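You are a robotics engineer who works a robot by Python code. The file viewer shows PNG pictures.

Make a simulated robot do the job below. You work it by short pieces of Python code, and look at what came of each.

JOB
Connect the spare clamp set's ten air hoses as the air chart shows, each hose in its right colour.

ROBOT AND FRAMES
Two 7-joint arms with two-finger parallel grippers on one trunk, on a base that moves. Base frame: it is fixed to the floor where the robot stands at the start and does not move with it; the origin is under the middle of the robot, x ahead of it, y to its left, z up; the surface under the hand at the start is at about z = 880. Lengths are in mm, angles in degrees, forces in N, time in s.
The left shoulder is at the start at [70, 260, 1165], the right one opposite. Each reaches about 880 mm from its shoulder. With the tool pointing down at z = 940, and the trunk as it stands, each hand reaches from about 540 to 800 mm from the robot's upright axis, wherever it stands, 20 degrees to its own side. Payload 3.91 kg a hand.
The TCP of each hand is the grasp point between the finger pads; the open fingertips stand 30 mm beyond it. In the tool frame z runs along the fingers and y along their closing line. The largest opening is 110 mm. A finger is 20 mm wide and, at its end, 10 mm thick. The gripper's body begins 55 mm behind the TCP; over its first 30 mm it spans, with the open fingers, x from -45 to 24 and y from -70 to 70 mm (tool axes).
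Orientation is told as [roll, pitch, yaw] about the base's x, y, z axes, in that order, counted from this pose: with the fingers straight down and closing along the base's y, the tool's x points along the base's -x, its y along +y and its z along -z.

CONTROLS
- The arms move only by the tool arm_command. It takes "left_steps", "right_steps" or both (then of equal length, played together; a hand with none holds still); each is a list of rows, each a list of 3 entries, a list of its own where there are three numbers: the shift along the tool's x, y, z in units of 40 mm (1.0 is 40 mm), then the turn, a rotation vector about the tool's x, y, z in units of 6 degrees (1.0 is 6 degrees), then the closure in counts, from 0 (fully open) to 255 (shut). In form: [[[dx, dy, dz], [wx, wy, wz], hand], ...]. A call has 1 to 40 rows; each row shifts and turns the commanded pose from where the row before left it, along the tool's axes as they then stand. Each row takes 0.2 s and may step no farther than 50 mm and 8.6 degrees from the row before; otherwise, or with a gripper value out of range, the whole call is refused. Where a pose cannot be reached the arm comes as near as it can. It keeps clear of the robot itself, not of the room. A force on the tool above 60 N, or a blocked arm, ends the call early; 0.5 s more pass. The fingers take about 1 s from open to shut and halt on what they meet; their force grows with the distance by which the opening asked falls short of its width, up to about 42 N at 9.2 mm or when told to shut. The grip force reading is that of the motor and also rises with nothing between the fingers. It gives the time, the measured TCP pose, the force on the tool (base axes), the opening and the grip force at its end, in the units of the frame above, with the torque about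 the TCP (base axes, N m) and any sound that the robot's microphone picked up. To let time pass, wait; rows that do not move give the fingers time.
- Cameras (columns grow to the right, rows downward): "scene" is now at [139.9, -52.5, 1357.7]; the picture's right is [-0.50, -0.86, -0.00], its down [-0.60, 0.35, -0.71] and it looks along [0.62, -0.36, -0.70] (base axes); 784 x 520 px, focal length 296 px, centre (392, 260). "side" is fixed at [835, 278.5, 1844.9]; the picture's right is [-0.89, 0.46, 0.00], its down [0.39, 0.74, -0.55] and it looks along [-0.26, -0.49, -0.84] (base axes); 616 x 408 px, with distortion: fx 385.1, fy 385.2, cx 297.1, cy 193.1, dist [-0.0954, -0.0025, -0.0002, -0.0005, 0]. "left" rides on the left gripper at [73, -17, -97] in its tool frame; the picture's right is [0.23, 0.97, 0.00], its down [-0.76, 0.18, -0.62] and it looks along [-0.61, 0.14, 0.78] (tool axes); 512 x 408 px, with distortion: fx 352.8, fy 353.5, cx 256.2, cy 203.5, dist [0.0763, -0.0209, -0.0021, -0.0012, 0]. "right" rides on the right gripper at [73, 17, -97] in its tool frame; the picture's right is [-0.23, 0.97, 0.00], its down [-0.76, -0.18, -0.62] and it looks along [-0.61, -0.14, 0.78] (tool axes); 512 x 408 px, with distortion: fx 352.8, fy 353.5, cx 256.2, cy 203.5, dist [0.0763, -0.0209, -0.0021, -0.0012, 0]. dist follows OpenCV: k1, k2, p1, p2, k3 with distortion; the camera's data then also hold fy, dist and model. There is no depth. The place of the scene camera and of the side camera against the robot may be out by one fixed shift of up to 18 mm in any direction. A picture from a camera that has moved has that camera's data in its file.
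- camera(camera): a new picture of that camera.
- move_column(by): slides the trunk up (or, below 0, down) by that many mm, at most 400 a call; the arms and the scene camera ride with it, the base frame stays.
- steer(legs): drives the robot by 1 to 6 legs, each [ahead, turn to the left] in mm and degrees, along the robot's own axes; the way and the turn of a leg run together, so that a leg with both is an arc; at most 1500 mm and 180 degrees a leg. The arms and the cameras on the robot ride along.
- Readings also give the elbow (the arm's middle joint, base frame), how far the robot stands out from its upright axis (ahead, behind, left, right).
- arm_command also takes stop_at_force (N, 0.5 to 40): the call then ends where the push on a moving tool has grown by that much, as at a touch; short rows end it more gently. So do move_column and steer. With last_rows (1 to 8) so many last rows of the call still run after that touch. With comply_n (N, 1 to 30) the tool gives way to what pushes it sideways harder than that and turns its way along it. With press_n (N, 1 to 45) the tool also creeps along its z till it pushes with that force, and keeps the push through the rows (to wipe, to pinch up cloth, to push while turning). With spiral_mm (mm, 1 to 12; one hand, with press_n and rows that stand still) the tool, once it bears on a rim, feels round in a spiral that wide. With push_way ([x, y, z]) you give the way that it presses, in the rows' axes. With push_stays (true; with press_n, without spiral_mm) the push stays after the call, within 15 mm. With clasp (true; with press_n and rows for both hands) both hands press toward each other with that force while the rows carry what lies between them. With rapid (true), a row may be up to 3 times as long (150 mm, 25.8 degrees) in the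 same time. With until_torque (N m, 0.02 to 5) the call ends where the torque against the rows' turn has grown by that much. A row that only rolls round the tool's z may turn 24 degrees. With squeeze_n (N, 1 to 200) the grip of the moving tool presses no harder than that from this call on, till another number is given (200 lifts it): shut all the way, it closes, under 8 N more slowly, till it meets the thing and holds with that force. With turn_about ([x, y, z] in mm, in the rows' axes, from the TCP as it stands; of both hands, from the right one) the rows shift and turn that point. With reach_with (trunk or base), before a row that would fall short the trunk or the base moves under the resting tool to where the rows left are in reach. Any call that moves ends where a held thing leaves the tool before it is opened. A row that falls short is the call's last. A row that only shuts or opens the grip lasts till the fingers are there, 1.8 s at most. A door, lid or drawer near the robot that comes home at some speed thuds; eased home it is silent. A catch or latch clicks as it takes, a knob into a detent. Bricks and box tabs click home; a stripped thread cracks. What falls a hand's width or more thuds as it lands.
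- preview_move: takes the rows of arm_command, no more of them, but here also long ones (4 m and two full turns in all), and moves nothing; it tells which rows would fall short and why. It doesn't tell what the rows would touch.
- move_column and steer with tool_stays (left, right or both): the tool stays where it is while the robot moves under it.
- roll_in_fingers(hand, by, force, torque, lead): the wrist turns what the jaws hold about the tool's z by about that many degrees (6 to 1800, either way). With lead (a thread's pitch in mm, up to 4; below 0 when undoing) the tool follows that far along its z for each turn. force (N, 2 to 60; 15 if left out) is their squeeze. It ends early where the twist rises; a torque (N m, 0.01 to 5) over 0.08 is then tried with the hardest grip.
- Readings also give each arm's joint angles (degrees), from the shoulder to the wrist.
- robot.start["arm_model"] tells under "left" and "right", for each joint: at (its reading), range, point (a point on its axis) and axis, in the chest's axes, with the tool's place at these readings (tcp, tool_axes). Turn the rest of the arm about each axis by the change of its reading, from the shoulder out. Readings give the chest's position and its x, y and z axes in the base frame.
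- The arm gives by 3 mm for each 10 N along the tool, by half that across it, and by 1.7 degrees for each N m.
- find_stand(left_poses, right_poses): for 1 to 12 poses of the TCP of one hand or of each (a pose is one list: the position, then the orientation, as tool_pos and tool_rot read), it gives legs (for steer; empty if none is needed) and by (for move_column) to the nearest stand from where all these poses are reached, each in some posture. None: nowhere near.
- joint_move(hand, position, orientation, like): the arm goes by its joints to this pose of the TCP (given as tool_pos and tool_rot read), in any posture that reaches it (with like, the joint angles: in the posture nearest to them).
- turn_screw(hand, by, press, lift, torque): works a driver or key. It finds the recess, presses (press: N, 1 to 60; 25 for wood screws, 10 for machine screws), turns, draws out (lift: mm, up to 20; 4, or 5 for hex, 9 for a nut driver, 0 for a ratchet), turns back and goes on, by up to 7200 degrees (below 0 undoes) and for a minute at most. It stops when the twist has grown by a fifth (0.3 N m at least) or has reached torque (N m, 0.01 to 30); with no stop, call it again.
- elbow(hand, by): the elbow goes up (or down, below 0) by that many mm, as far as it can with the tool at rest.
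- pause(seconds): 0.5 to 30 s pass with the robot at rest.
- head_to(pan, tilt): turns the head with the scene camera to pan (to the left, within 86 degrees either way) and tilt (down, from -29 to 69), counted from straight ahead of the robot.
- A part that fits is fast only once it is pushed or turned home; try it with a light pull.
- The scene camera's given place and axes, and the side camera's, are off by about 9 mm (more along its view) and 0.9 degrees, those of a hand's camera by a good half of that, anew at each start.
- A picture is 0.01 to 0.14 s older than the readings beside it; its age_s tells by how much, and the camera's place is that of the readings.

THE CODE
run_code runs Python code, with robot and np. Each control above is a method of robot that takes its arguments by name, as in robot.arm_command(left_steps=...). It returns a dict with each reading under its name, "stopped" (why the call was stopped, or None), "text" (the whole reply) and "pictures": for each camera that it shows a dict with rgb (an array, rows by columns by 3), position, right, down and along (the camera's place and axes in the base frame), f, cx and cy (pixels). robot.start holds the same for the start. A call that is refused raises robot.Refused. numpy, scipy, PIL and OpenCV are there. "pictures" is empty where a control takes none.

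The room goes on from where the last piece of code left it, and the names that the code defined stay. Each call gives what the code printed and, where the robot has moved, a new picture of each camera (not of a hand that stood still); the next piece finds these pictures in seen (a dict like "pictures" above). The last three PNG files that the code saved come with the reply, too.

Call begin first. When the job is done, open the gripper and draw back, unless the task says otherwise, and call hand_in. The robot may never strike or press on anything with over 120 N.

Request:
begin()

```text
The code runs in /workdir/runs/start0.
time: 0.0
left_tool_pos: [316.5, -1.4, 1153.3]
left_tool_rot: [0.0, 0.0, 0.0]
left_wrist_force: [-0.3, -0.3, 0.4]
left_ft_torque: [0.03, 0.0, -0.01]
left_gripper_width: 110.1
left_gripper_force: 0.1
left_joint angles: [133.1, 3.0, -82.3, 117.7, -74.5, 41.8, -146.3]
left_elbow: [345.8, 250.6, 1425.9]
right_tool_pos: [337.7, -515.0, 1129.6]
right_tool_rot: [0.0, 0.0, 0.0]
right_wrist_force: [-0.2, -1.2, -0.4]
right_ft_torque: [-0.01, 0.0, -0.01]
right_gripper_width: 109.9
right_gripper_force: 0.0
right_joint angles: [2.8, 137.9, -5.2, 118.7, -61.3, 40.0, 125.8]
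right_elbow: [84.2, -513.8, 1445.1]
trunk travel left (down, up): [-675.0, 265.0]
robot x, y, heading: [-2.4, 1.6, -0.2]
stands out: [426.0, 284.0, 324.0, 595.0]
chest position: [1.3, 0.3, 1165.1]
chest axes: [[1.0, 0.0, -0.0001], [0.0, 1.0, 0.0002], [0.0001, -0.0002, 1.0]]
head pan, tilt: [-30.2, 44.4]
at 0 s; pictures: scene, right, left, side
```

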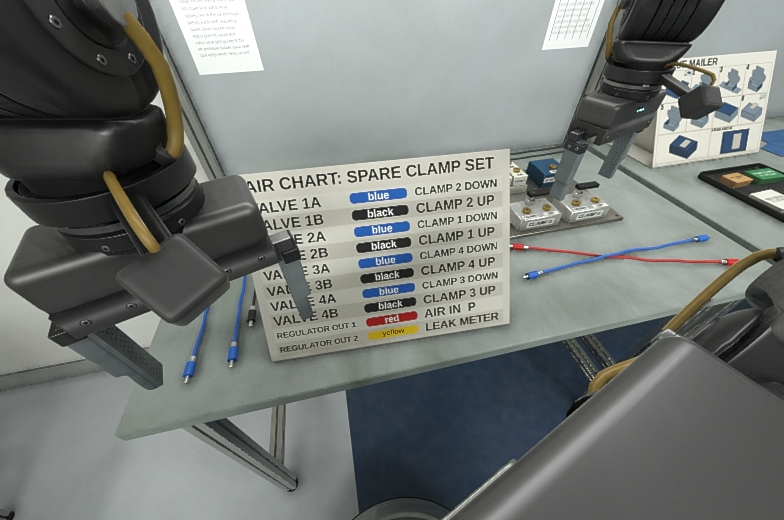

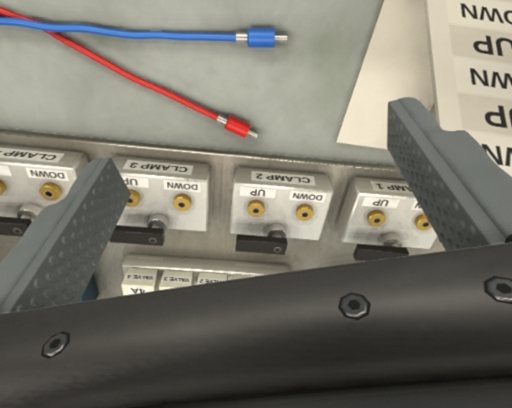

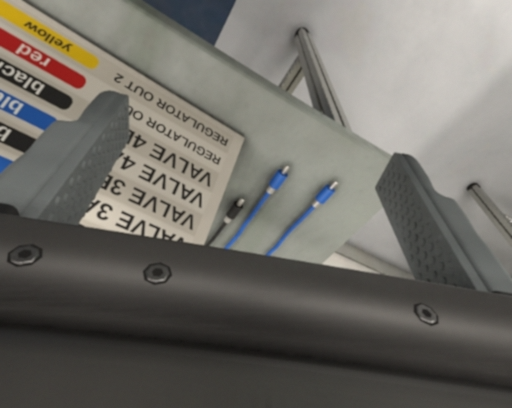

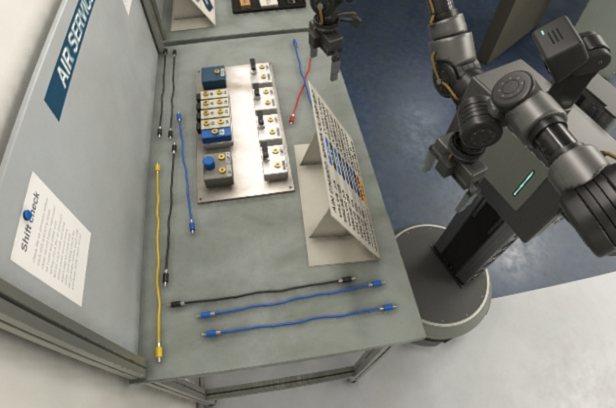

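```python
import numpy as np, cv2, time, os, json
from PIL import Image
print(os.getcwd())
s=robot.start
print(s.keys())
for k,v in s['pictures'].items():
    print(k,{a:(b if a!='rgb' else b.shape) for a,b in v.items()})
print(s['arm_model'])
print([m for m in dir(robot) if not m.startswith('_')])
def crop(p,box,sc,name):
    im=p['rgb'] if isinstance(p,dict) else p
    x0,y0,x1,y1=box
    o=cv2.resize(np.ascontiguousarray(im[y0:y1,x0:x1]),None,fx=sc,fy=sc,interpolation=cv2.INTER_CUBIC)
    Image.fromarray(o).save(name)
crop(s['pictures']['side'],(130,20,430,390),3.5,'a.png')
crop(s['pictures']['scene'],(220,130,784,380),2.5,'b.png')
```

```text
/workdir/runs/start0
dict_keys(['stopped', 'text', 'time', 'left_tool_pos', 'left_tool_rot', 'left_wrist_force', 'left_ft_torque', 'left_gripper_width', 'left_gripper_force', 'left_joint angles', 'left_elbow', 'right_tool_pos', 'right_tool_rot', 'right_wrist_force', 'right_ft_torque', 'right_gripper_width', 'right_gripper_force', 'right_joint angles', 'right_elbow', 'trunk travel left (down, up)', 'robot x, y, heading', 'stands out', 'chest position', 'chest axes', 'head pan, tilt', 'pictures', 'arm_model'])
scene {'position': array([ 139.9,  -52.5, 1357.7]), 'right': array([-5.032e-01, -8.642e-01, -1.000e-04]), 'down': array([-0.6048,  0.3522, -0.7143]), 'along': array([ 0.6173, -0.3593, -0.6999]), 'f': 296.2, 'cx': 392.0, 'cy': 260.0, 'age_s': 0.038, 'rgb': (520, 784, 3)}
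right {'position': array([ 264.4, -499.1, 1228. ]), 'right': array([0.2283, 0.9735, 0.001 ]), 'down': array([ 0.7607, -0.1791,  0.6239]), 'along': array([ 0.6076, -0.1417, -0.7815]), 'f': 352.8, 'cx': 256.2, 'cy': 203.5, 'fy': 353.5, 'dist': array([ 0.0763, -0.0209, -0.0021, -0.0012,  0.    ]), 'model': 'radial', 'age_s': 0.042, 'rgb': (408, 512, 3)}
left {'position': array([ 243.1,  -18.2, 1250.2]), 'right': array([-2.282e-01,  9.736e-01, -9.000e-04]), 'down': array([0.7608, 0.179 , 0.6239]), 'along': array([ 0.6076,  0.1417, -0.7815]), 'f': 352.8, 'cx': 256.2, 'cy': 203.5, 'fy': 353.5, 'dist': array([ 0.0763, -0.0209, -0.0021, -0.0012,  0.    ]), 'model': 'radial', 'age_s': 0.029, 'rgb': (408, 512, 3)}
side {'position': array([ 835. ,  278.5, 1844.9]), 'right': array([-0.8854,  0.4648,  0.    ]), 'down': array([ 0.3881,  0.7394, -0.5501]), 'along': array([-0.2557, -0.4871, -0.8351]), 'f': 385.1, 'cx': 297.1, 'cy': 193.1, 'fy': 385.2, 'dist': array([-0.0954, -0.0025, -0.0002, -0.0005,  0.    ]), 'model': 'radial', 'age_s': 0.082, 'rgb': (408, 616, 3)}
{'left': {'at': [133.11, 2.98, -82.27, 117.66, -74.54, 41.78, -146.28], 'range': [[-66.0, 170.0], [-23.0, 147.0], [-147.0, 147.0], [2.0, 144.0], [-84.0, 84.0], [-115.0, 115.0], [-172.0, 172.0]], 'point': [[69.9, 188.0, 0.0], [69.9, 260.4, 0.0], [152.6, 266.3, 77.5], [344.0, 249.5, 262.5], [273.6, 27.6, 237.1], [316.6, -1.0, 179.3], [316.6, -1.1, 124.3]], 'axis': [[0.0, -1.0, 0.0002], [-0.6835, 0.0002, 0.7299], [-0.7289, -0.0522, -0.6826], [0.6824, -0.1345, -0.7185], [-0.6204, 0.4131, -0.6666], [0.5544, 0.8323, -0.0001], [-0.0003, 0.0004, 1.0]], 'slides': [False, False, False, False, False, False, False], 'tcp': [316.6, -1.1, -10.7], 'tool_axes': [[-1.0, -0.0009, -0.0003], [-0.0009, 1.0, -0.0004], [0.0003, -0.0004, -1.0]]},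 'right': {'at': [2.76, 137.88, -5.24, 118.72, -61.3, 40.03, 125.85], 'range': [[-66.0, 170.0], [-23.0, 147.0], [-147.0, 147.0], [2.0, 144.0], [-84.0, 84.0], [-115.0, 115.0], [-172.0, 172.0]], 'point': [[69.9, -187.5, 0.1], [69.9, -259.9, 0.1], [65.8, -336.0, 84.2], [87.2, -515.8, 280.1], [308.2, -474.0, 214.8], [337.4, -514.5, 155.4], [337.4, -514.5, 100.4]], 'axis': [[0.0, -1.0, 0.0002], [-0.9988, 0.0, -0.0483], [-0.0358, -0.6706, 0.741], [0.059, 0.7387, 0.6714], [0.4479, -0.6207, 0.6435], [0.8108, 0.5853, 0.0001], [0.0004, -0.0003, -1.0]], 'slides': [False, False, False, False, False, False, False], 'tcp': [337.4, -514.5, -34.6], 'tool_axes': [[-1.0, 0.0004, -0.0004], [0.0004, 1.0, -0.0003], [0.0004, -0.0003, -1.0]]}}
['Refused', 'start']
at 0 s; pictures: a.png, b.png
```

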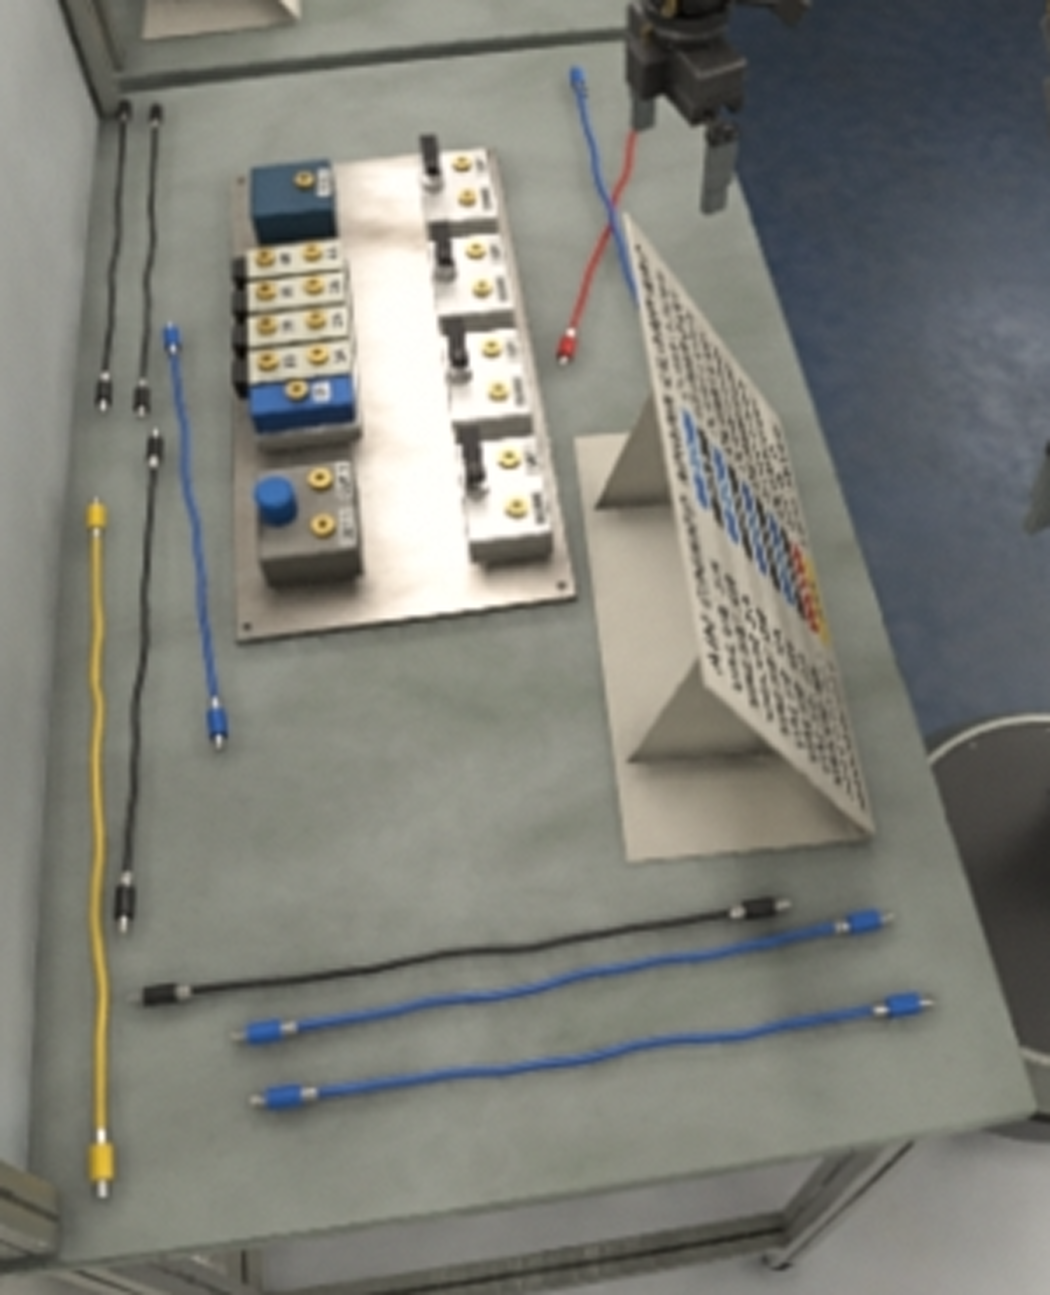

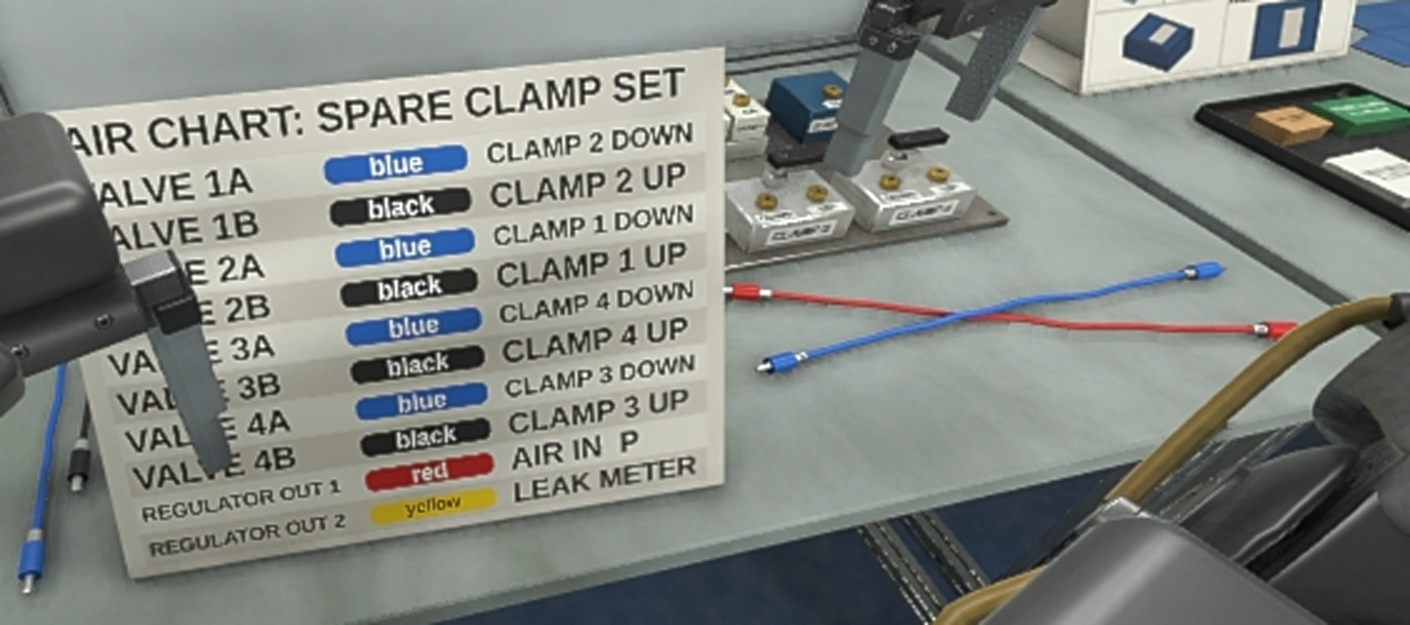

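```python
lib = r'''
import numpy as np, cv2, time, pickle
from PIL import Image
from scipy.spatial.transform import Rotation as Rot
from scipy.optimize import least_squares
np.set_printoptions(precision=2,suppress=True,linewidth=160)
R0=np.diag([-1.,1.,-1.])
def rpy2R(r): return Rot.from_euler('xyz',r,degrees=True).as_matrix()@R0
def R2rpy(R): return Rot.from_matrix(R@R0.T).as_euler('xyz',degrees=True)
def unit(v):
    v=np.array(v,float); return v/np.linalg.norm(v)
def camK(p):
    return np.array([[p['f'],0,p['cx']],[0,p.get('fy',p['f']),p['cy']],[0,0,1.]]), np.array(p.get('dist',np.zeros(5)),float)
def camR(p):
    M=np.array([p['right'],p['down'],p['along']],float)
    U,S,Vt=np.linalg.svd(M); return U@Vt
def proj(p,X):
    X=np.atleast_2d(np.array(X,float)); K,d=camK(p)
    c=(X-p['position'])@camR(p).T
    x=c[:,0]/c[:,2]; y=c[:,1]/c[:,2]; r2=x*x+y*y
    k=1+d[0]*r2+d[1]*r2*r2+d[4]*r2**3
    xd=x*k+2*d[2]*x*y+d[3]*(r2+2*x*x); yd=y*k+d[2]*(r2+2*y*y)+2*d[3]*x*y
    return np.stack([K[0,0]*xd+K[0,2],K[1,1]*yd+K[1,2]],1)
def ray(p,uv):
    K,d=camK(p)
    n=cv2.undistortPointsIter(np.array(uv,float).reshape(-1,1,2),K,d,None,None,(3,50,1e-9)).reshape(-1,2)
    v=np.c_[n,np.ones(len(n))]@camR(p)
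    return v/np.linalg.norm(v,axis=1)[:,None]
def onz(p,uv,z):
    v=ray(p,uv); t=(z-p['position'][2])/v[:,2]
    o=p['position']+v*t[:,None]
    return o[0] if np.ndim(uv)==1 else o
def tri(obs):
    A=np.zeros((3,3));b=np.zeros(3)
    for p,uv in obs:
        v=ray(p,uv)[0];M=np.eye(3)-np.outer(v,v);A+=M;b+=M@p['position']
    X=np.linalg.solve(A,b)
    return X,[float(np.linalg.norm(proj(p,X)[0]-uv)) for p,uv in obs]
def save(im,name): Image.fromarray(np.ascontiguousarray(im)).save(name)
def crop(p,box,sc,name=None,grid=0):
    im=p['rgb'] if isinstance(p,dict) else p
    x0,y0,x1,y1=[int(v) for v in box]
    x0=max(x0,0);y0=max(y0,0)
    o=cv2.resize(np.ascontiguousarray(im[y0:y1,x0:x1]),None,fx=sc,fy=sc,interpolation=cv2.INTER_CUBIC)
    if grid:
        for x in range((x0//grid+1)*grid,x1,grid):
            X=int((x-x0+.5)*sc); cv2.line(o,(X,0),(X,8),(255,0,255),1); cv2.putText(o,str(x),(X-12,20),0,0.4,(255,0,255),1)
        for y in range((y0//grid+1)*grid,y1,grid):
            Y=int((y-y0+.5)*sc); cv2.line(o,(0,Y),(8,Y),(255,0,255),1); cv2.putText(o,str(y),(10,Y+4),0,0.4,(255,0,255),1)
    if name: save(o,name)
    return o
def ortho(p,xr,yr,z,sc,name=None,grid=50):
    # top view: up = +x, left = +y
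    xs=np.arange(xr[1],xr[0],-1/sc); ys=np.arange(yr[1],yr[0],-1/sc)
    Y,X=np.meshgrid(ys,xs)
    P=np.stack([X.ravel(),Y.ravel(),np.full(X.size,z)],1)
    uv=proj(p,P).astype(np.float32)
    c=(P-p['position'])@camR(p).T
    bad=(c[:,2]<1)|(np.hypot(c[:,0],c[:,1])>1.7*c[:,2] if 'dist' not in p else np.hypot(c[:,0],c[:,1])>1.25*c[:,2]); uv[bad]=-10
    o=cv2.remap(np.ascontiguousarray(p['rgb']),uv[:,0].reshape(X.shape),uv[:,1].reshape(X.shape),cv2.INTER_CUBIC)
    if grid:
        for x in np.arange(np.ceil(xr[0]/grid)*grid,xr[1],grid):
            r=int((xr[1]-x)*sc); cv2.putText(o,str(int(x)),(2,r+4),0,0.4,(255,0,255),1)
            for y in np.arange(np.ceil(yr[0]/grid)*grid,yr[1],grid):
                cv2.drawMarker(o,(int((yr[1]-y)*sc),r),(255,0,255),cv2.MARKER_CROSS,5,1)
        for y in np.arange(np.ceil(yr[0]/grid)*grid,yr[1],grid):
            cv2.putText(o,str(int(y)),(int((yr[1]-y)*sc)-14,12),0,0.4,(255,0,255),1)
    if name: save(o,name)
    return o
'''
open('lib1.py','w').write(lib); exec(lib)
P0=s['pictures']
ortho(P0['side'],(150,900),(-950,300),885,1.1,'a.png');
ortho(P0['scene'],(150,900),(-950,300),885,1.1,'b.png');
```

```text
at 0 s; pictures: a.png, b.png
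```

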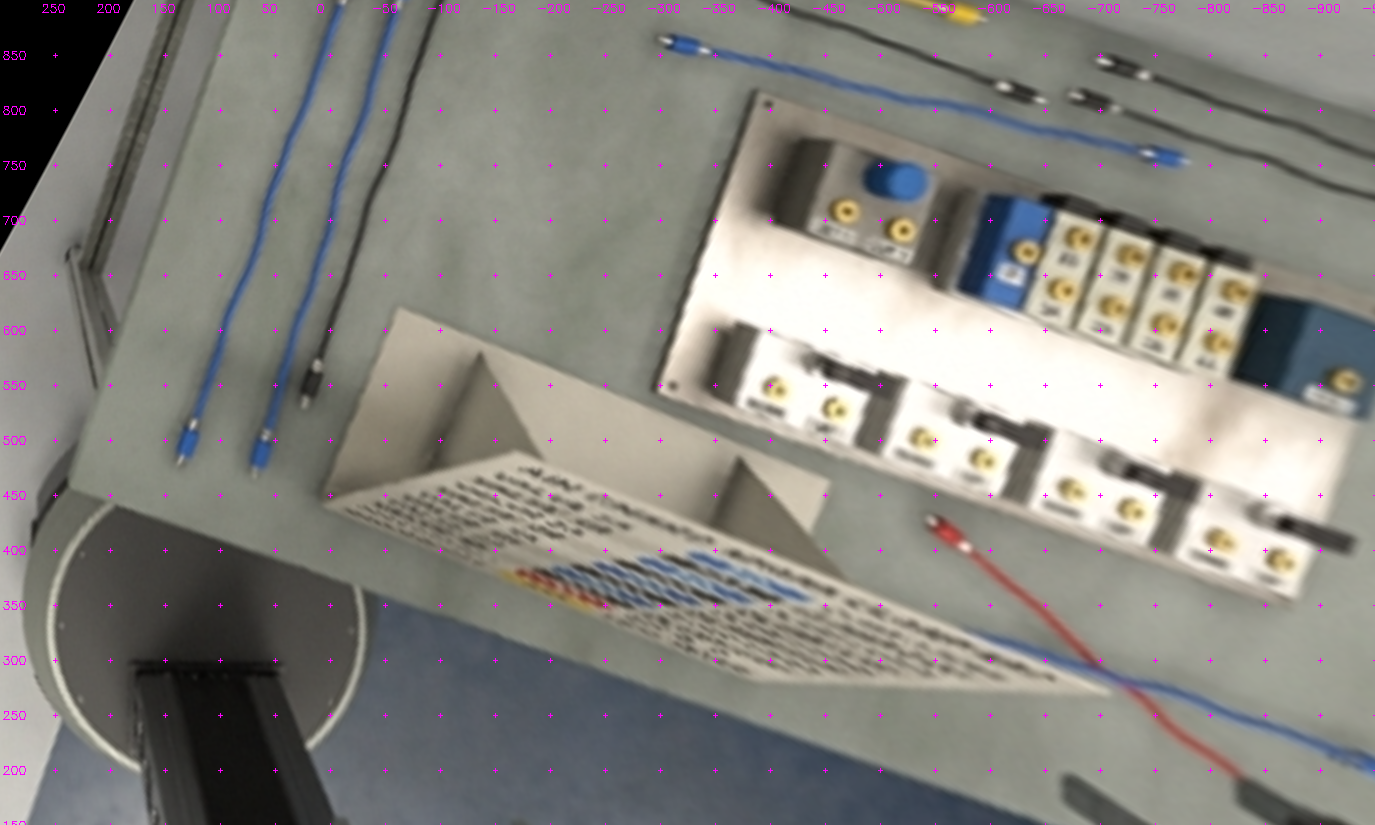

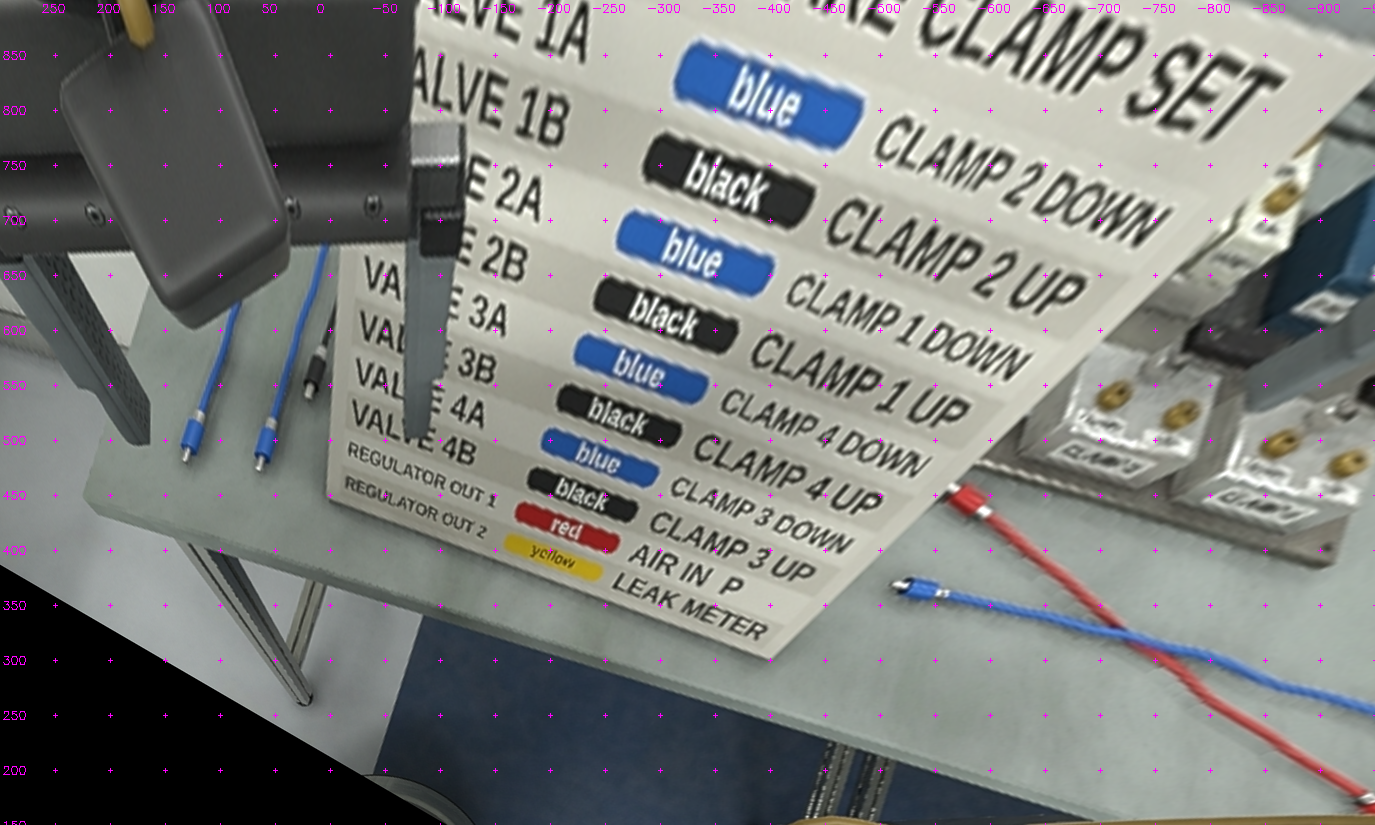

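```python
lib2=r'''
TH=np.radians(-18.2)
RW=Rot.from_euler('z',TH).as_matrix()   # bench frame -> base
def W(X): return np.array(X,float)@RW   # base -> bench
def B(X): return np.array(X,float)@RW.T
def toW(p):
    q=dict(p)
    for k in ['position','right','down','along']: q[k]=W(p[k])
    return q
def pic(name):
    r=robot.camera(camera=name); upd(r); return toW(r['pictures'][name])
ST={}
def upd(r):
    for k,v in r.items():
        if k not in('pictures','text'): ST[k]=v
    return r
'''
open('lib2.py','w').write(lib2); exec(lib2)
r=upd(robot.move_column(by=200)); print(r['text'])
ims=[]
for pan,tilt in [(-55,45),(-80,60),(-20,69)]:
    robot.head_to(pan=pan,tilt=tilt); ims.append(pic('scene'))
for i,p in enumerate(ims): crop(p,(0,0,784,520),1.5,'abc'[i]+'.png')
print(robot.camera(camera='left')['text'])
```

```text
time: 3.1
left_tool_pos: [318.9, -2.4, 1353.2]
left_tool_rot: [0.0, 0.0, -0.1]
left_wrist_force: [0.4, -1.0, 1.0]
left_ft_torque: [-0.04, 0.01, -0.01]
left_gripper_width: 110.1
left_gripper_force: 0.1
left_joint angles: [133.0, 2.9, -82.1, 117.5, -74.8, 41.8, -146.5]
left_elbow: [345.7, 249.0, 1626.9]
right_tool_pos: [339.0, -514.7, 1330.0]
right_tool_rot: [0.0, 0.0, 0.0]
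right_wrist_force: [1.0, 0.7, -0.5]
right_ft_torque: [0.02, -0.01, -0.03]
right_gripper_width: 109.9
right_gripper_force: 0.0
right_joint angles: [2.8, 137.9, -5.2, 118.6, -61.5, 40.2, 125.7]
right_elbow: [86.6, -515.3, 1645.9]
trunk travel left (down, up): [-875.0, 65.0]
robot x, y, heading: [-2.4, 1.6, -0.2]
stands out: [427.0, 284.0, 324.0, 595.0]
chest position: [0.9, -0.4, 1363.6]
chest axes: [[1.0, 0.0, -0.0003], [0.0, 1.0, 0.0003], [0.0003, -0.0003, 1.0]]
head pan, tilt: [-30.2, 44.4]
taken
at 7 s; pictures: scene, right, left, side, a.png, b.png, c.png
```

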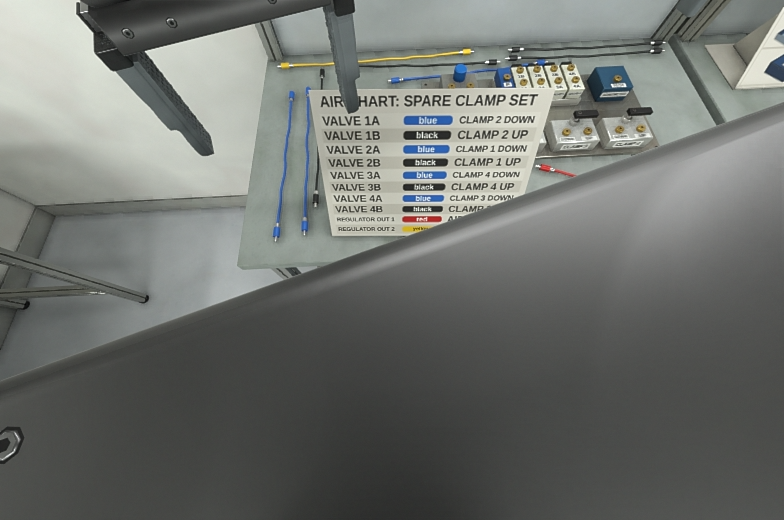

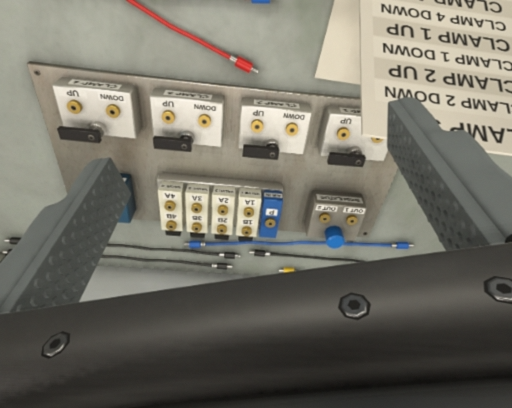

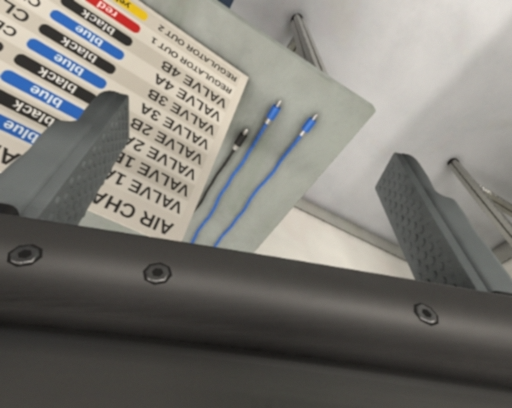

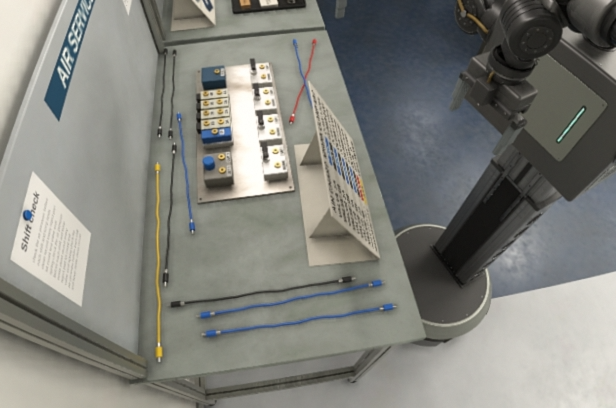

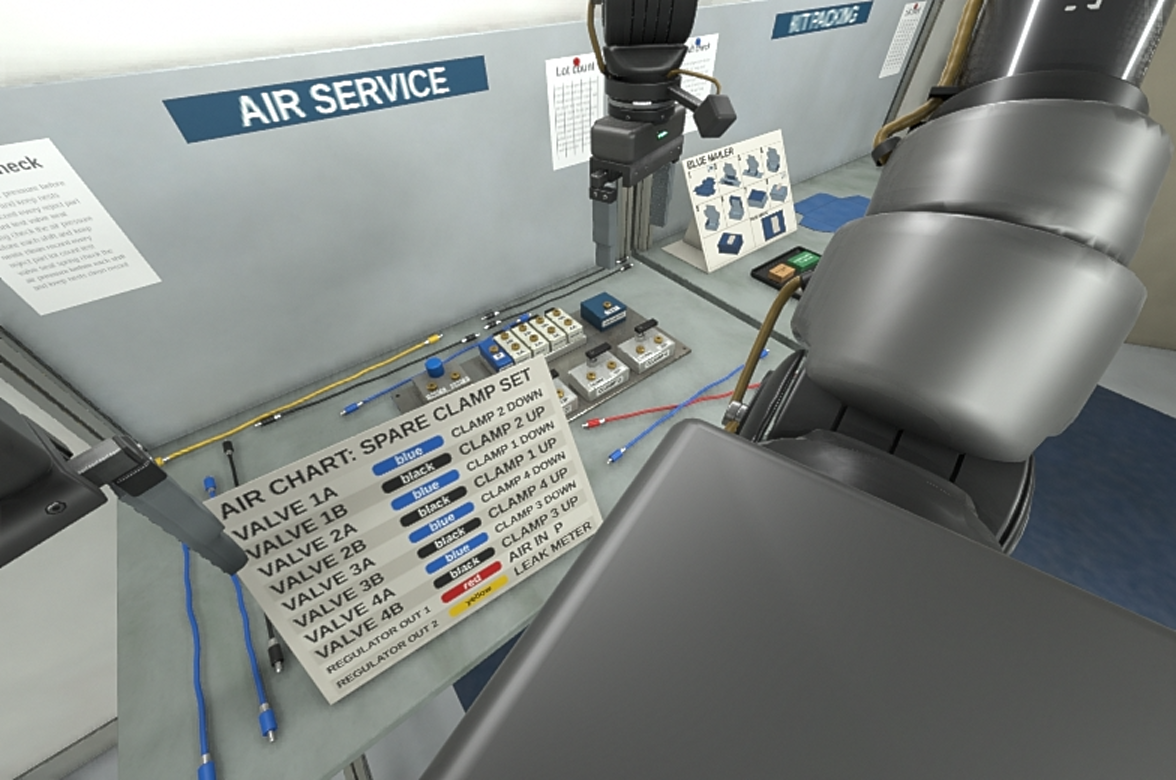

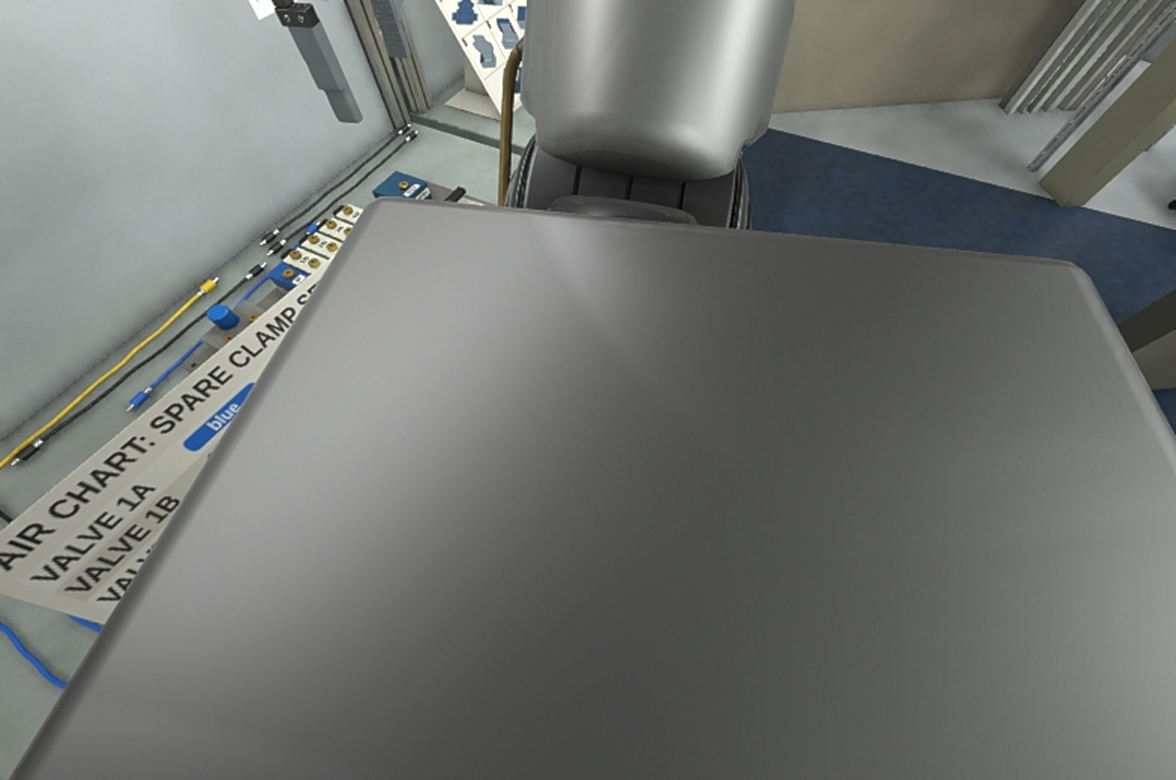

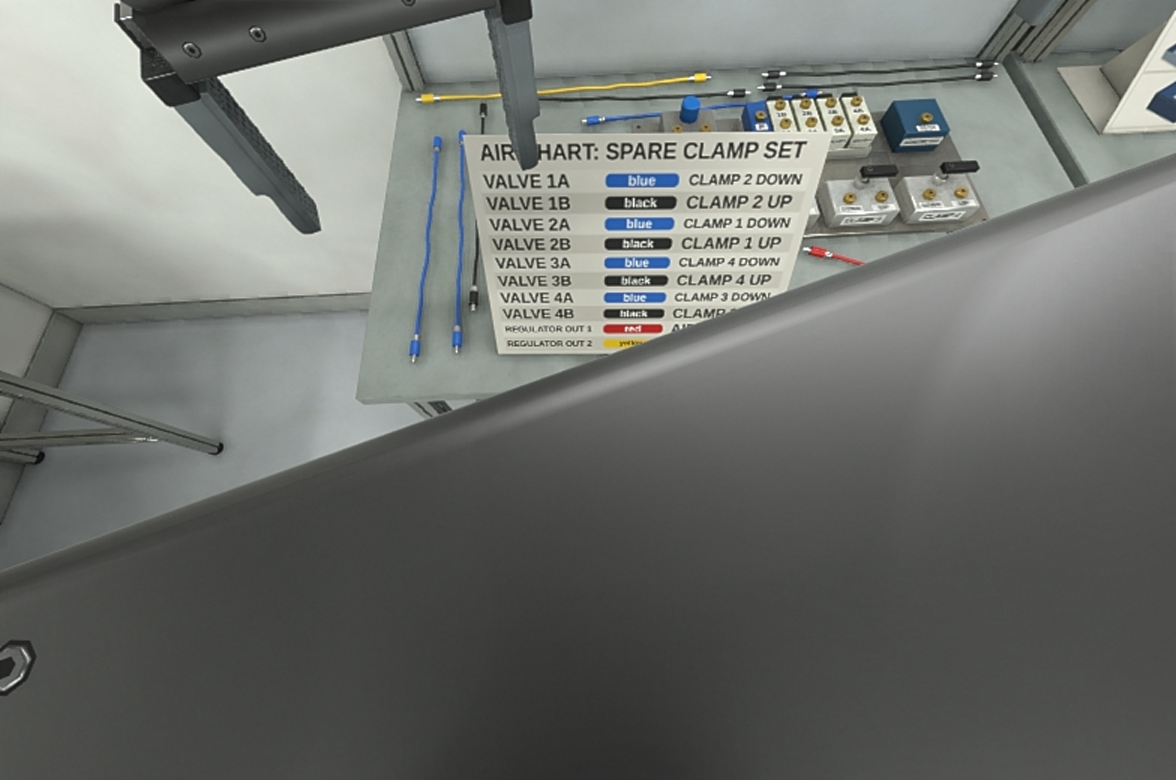

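```python
PW0={k:toW(v) for k,v in P0.items()}
S1={k:toW(v) for k,v in seen.items()}
ortho(S1['side'],(300,1150),(-1100,450),885,1.0,'a.png');
ortho(ims[0],(300,1150),(-1100,450),885,1.0,'b.png');
ortho(S1['right'],(300,1150),(-1100,450),885,1.0,'c.png');
# chart corners
print(tri([(S1['side'],(308.5,81)),(ims[2],(828/1.5,138/1.5)),(ims[0],(545/1.5,355/1.5)),(PW0['scene'],(509,149))]))
print(tri([(S1['side'],(330.5,215)),(ims[2],(464/1.5,134/1.5)),(ims[0],(206/1.5,501/1.5))]))
print(tri([(S1['side'],(379,258)),(ims[2],(498/1.5,353/1.5)),(ims[0],(331/1.5,703/1.5)),(PW0['scene'],(273,361))]))
```

```text
(array([ 542.54, -271.71, 1160.27]), [1.2767708230841905, 3.4772193787146968, 3.6198245734343377, 1.8124434137161944])
(array([ 572.07,  134.72, 1147.45]), [1.5639320305746789, 5.967738104156434, 7.897383531606031])
(array([421.22, 143.18, 887.89]), [1.5639793285082153, 2.8147081053061105, 2.943368165317432, 2.1557260541021646])
at 7 s; pictures: a.png, b.png, c.png
```

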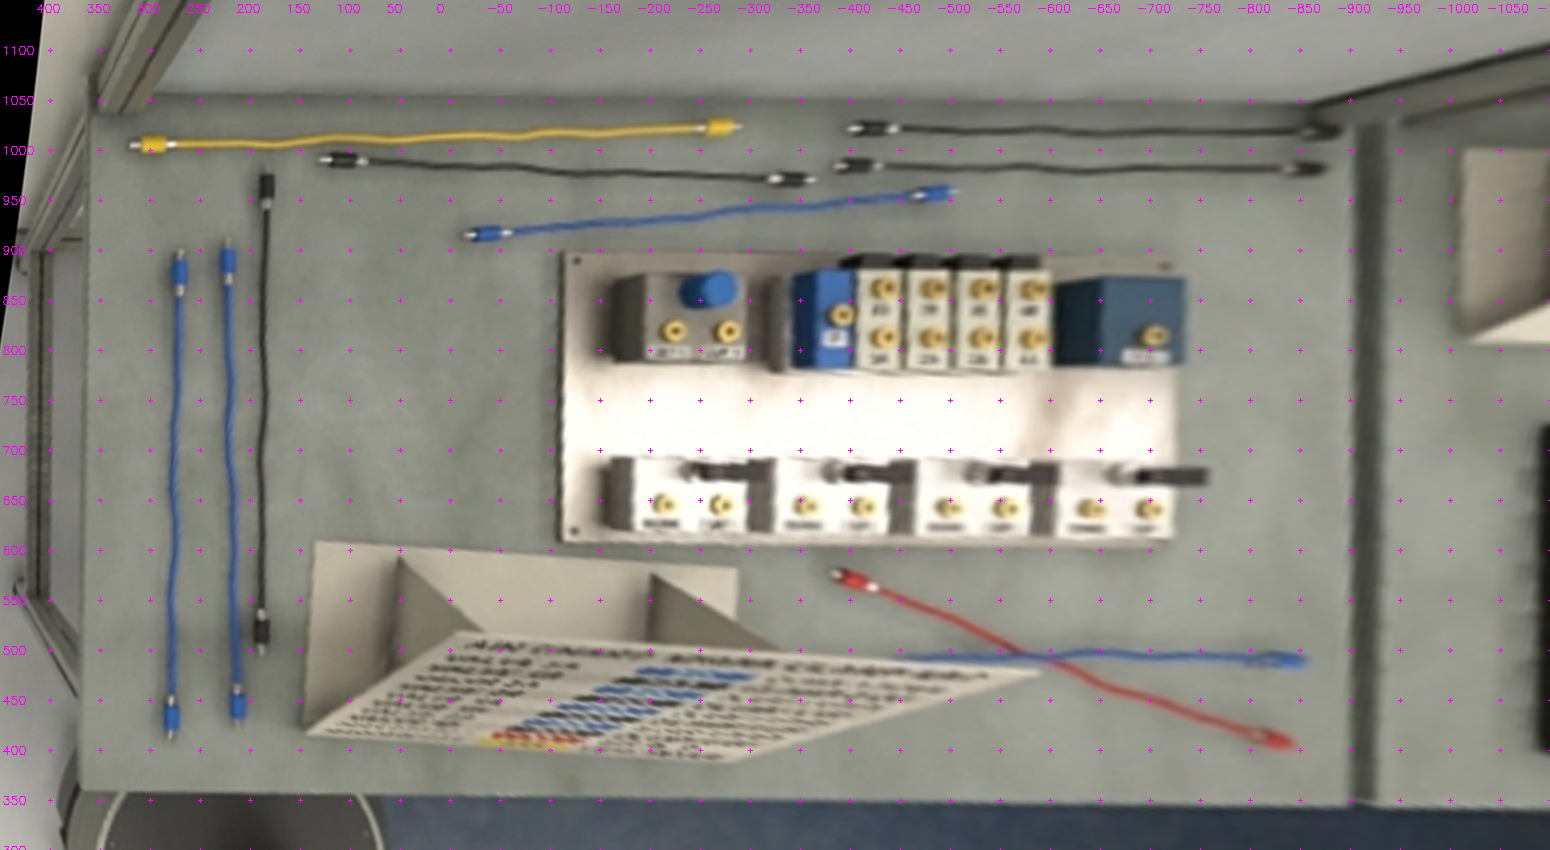

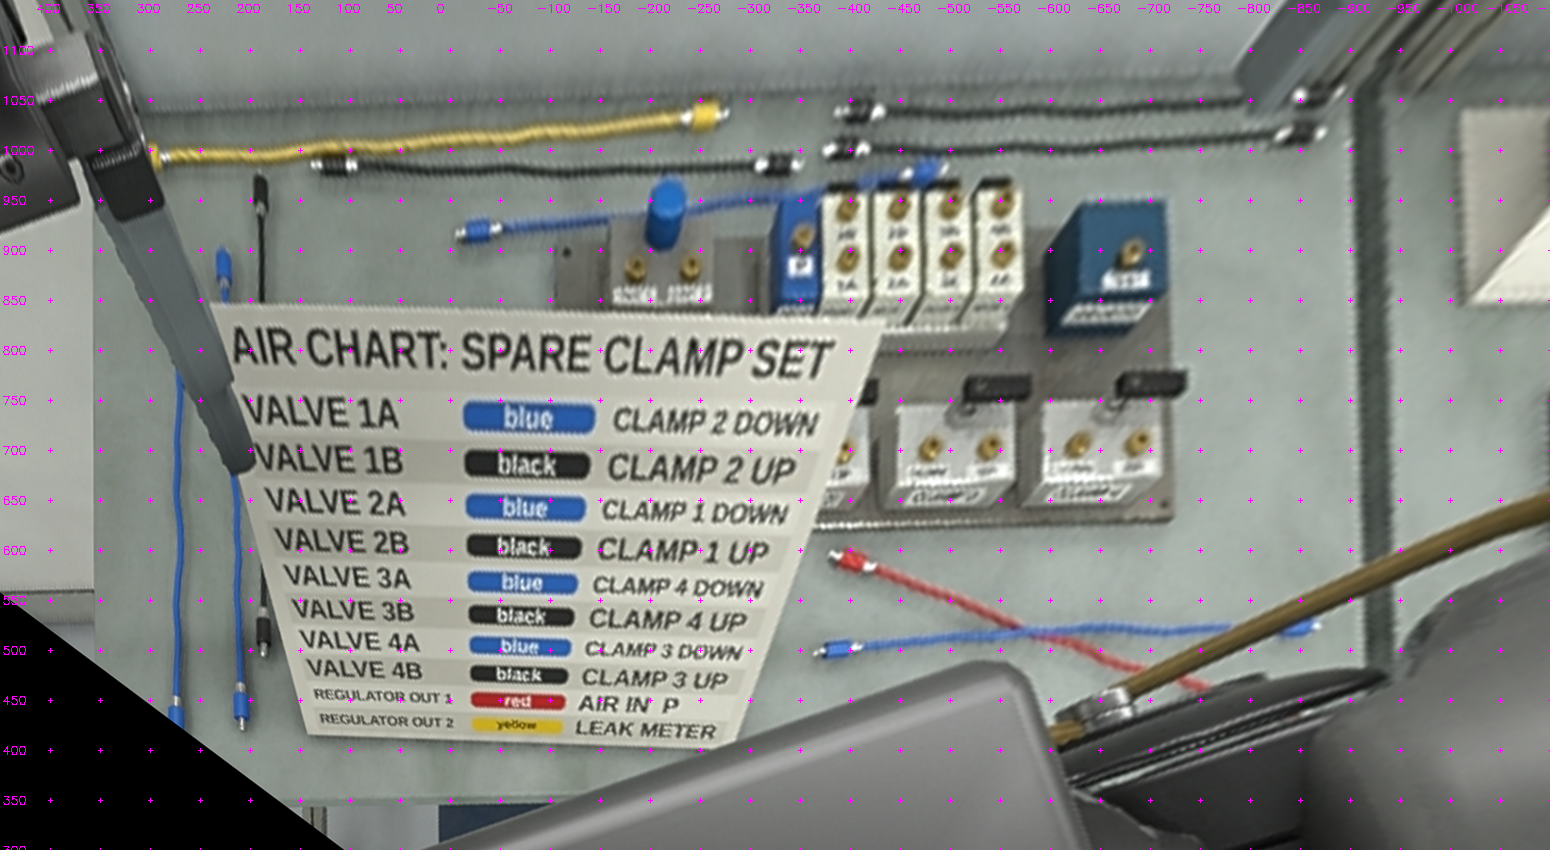

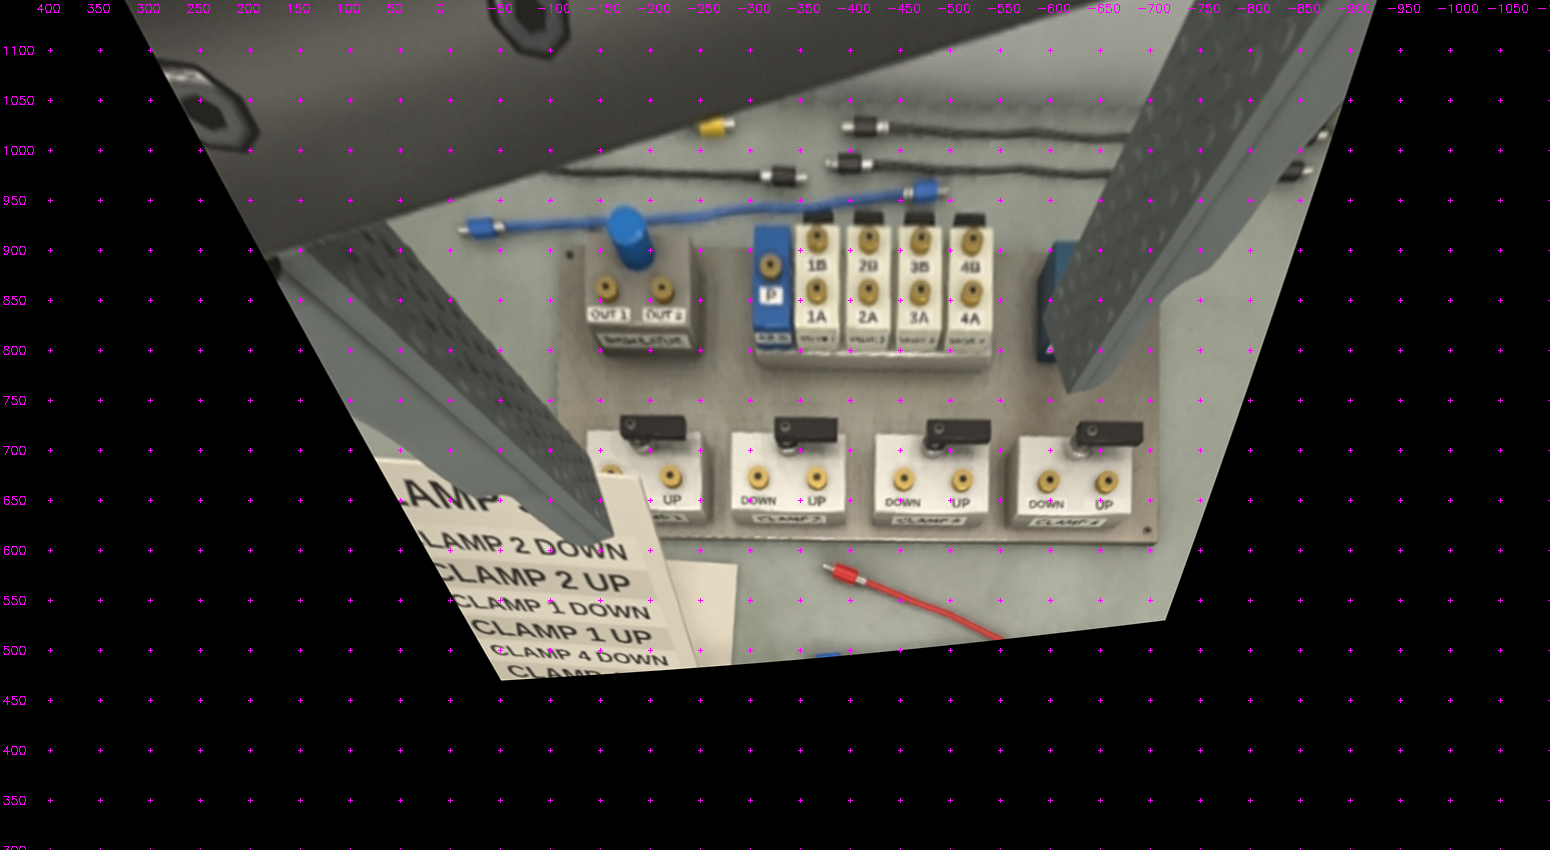

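```python
print(onz(ims[1],(1080/1.5,203/1.5),0), onz(ims[1],(1150/1.5,390/1.5),0), onz(ims[2],(218/1.5,450/1.5),0), onz(PW0['scene'],(293,487),0),onz(PW0['scene'],(278,455),0))
im2=[]
for pan,tilt in [(-86,15),(70,25),(0,40)]:
    robot.head_to(pan=pan,tilt=tilt); im2.append(pic('scene'))
save(np.hstack([im2[0]['rgb'],im2[1]['rgb']]),'a.png')
```

```text
[-1235.23 -3072.23     0.  ] [-1463.84 -1901.03     0.  ] [ 524.32 1291.56    0.  ] [414.45 309.54   0.  ] [529.97 369.57   0.  ]
at 14 s; pictures: scene, side, a.png
```

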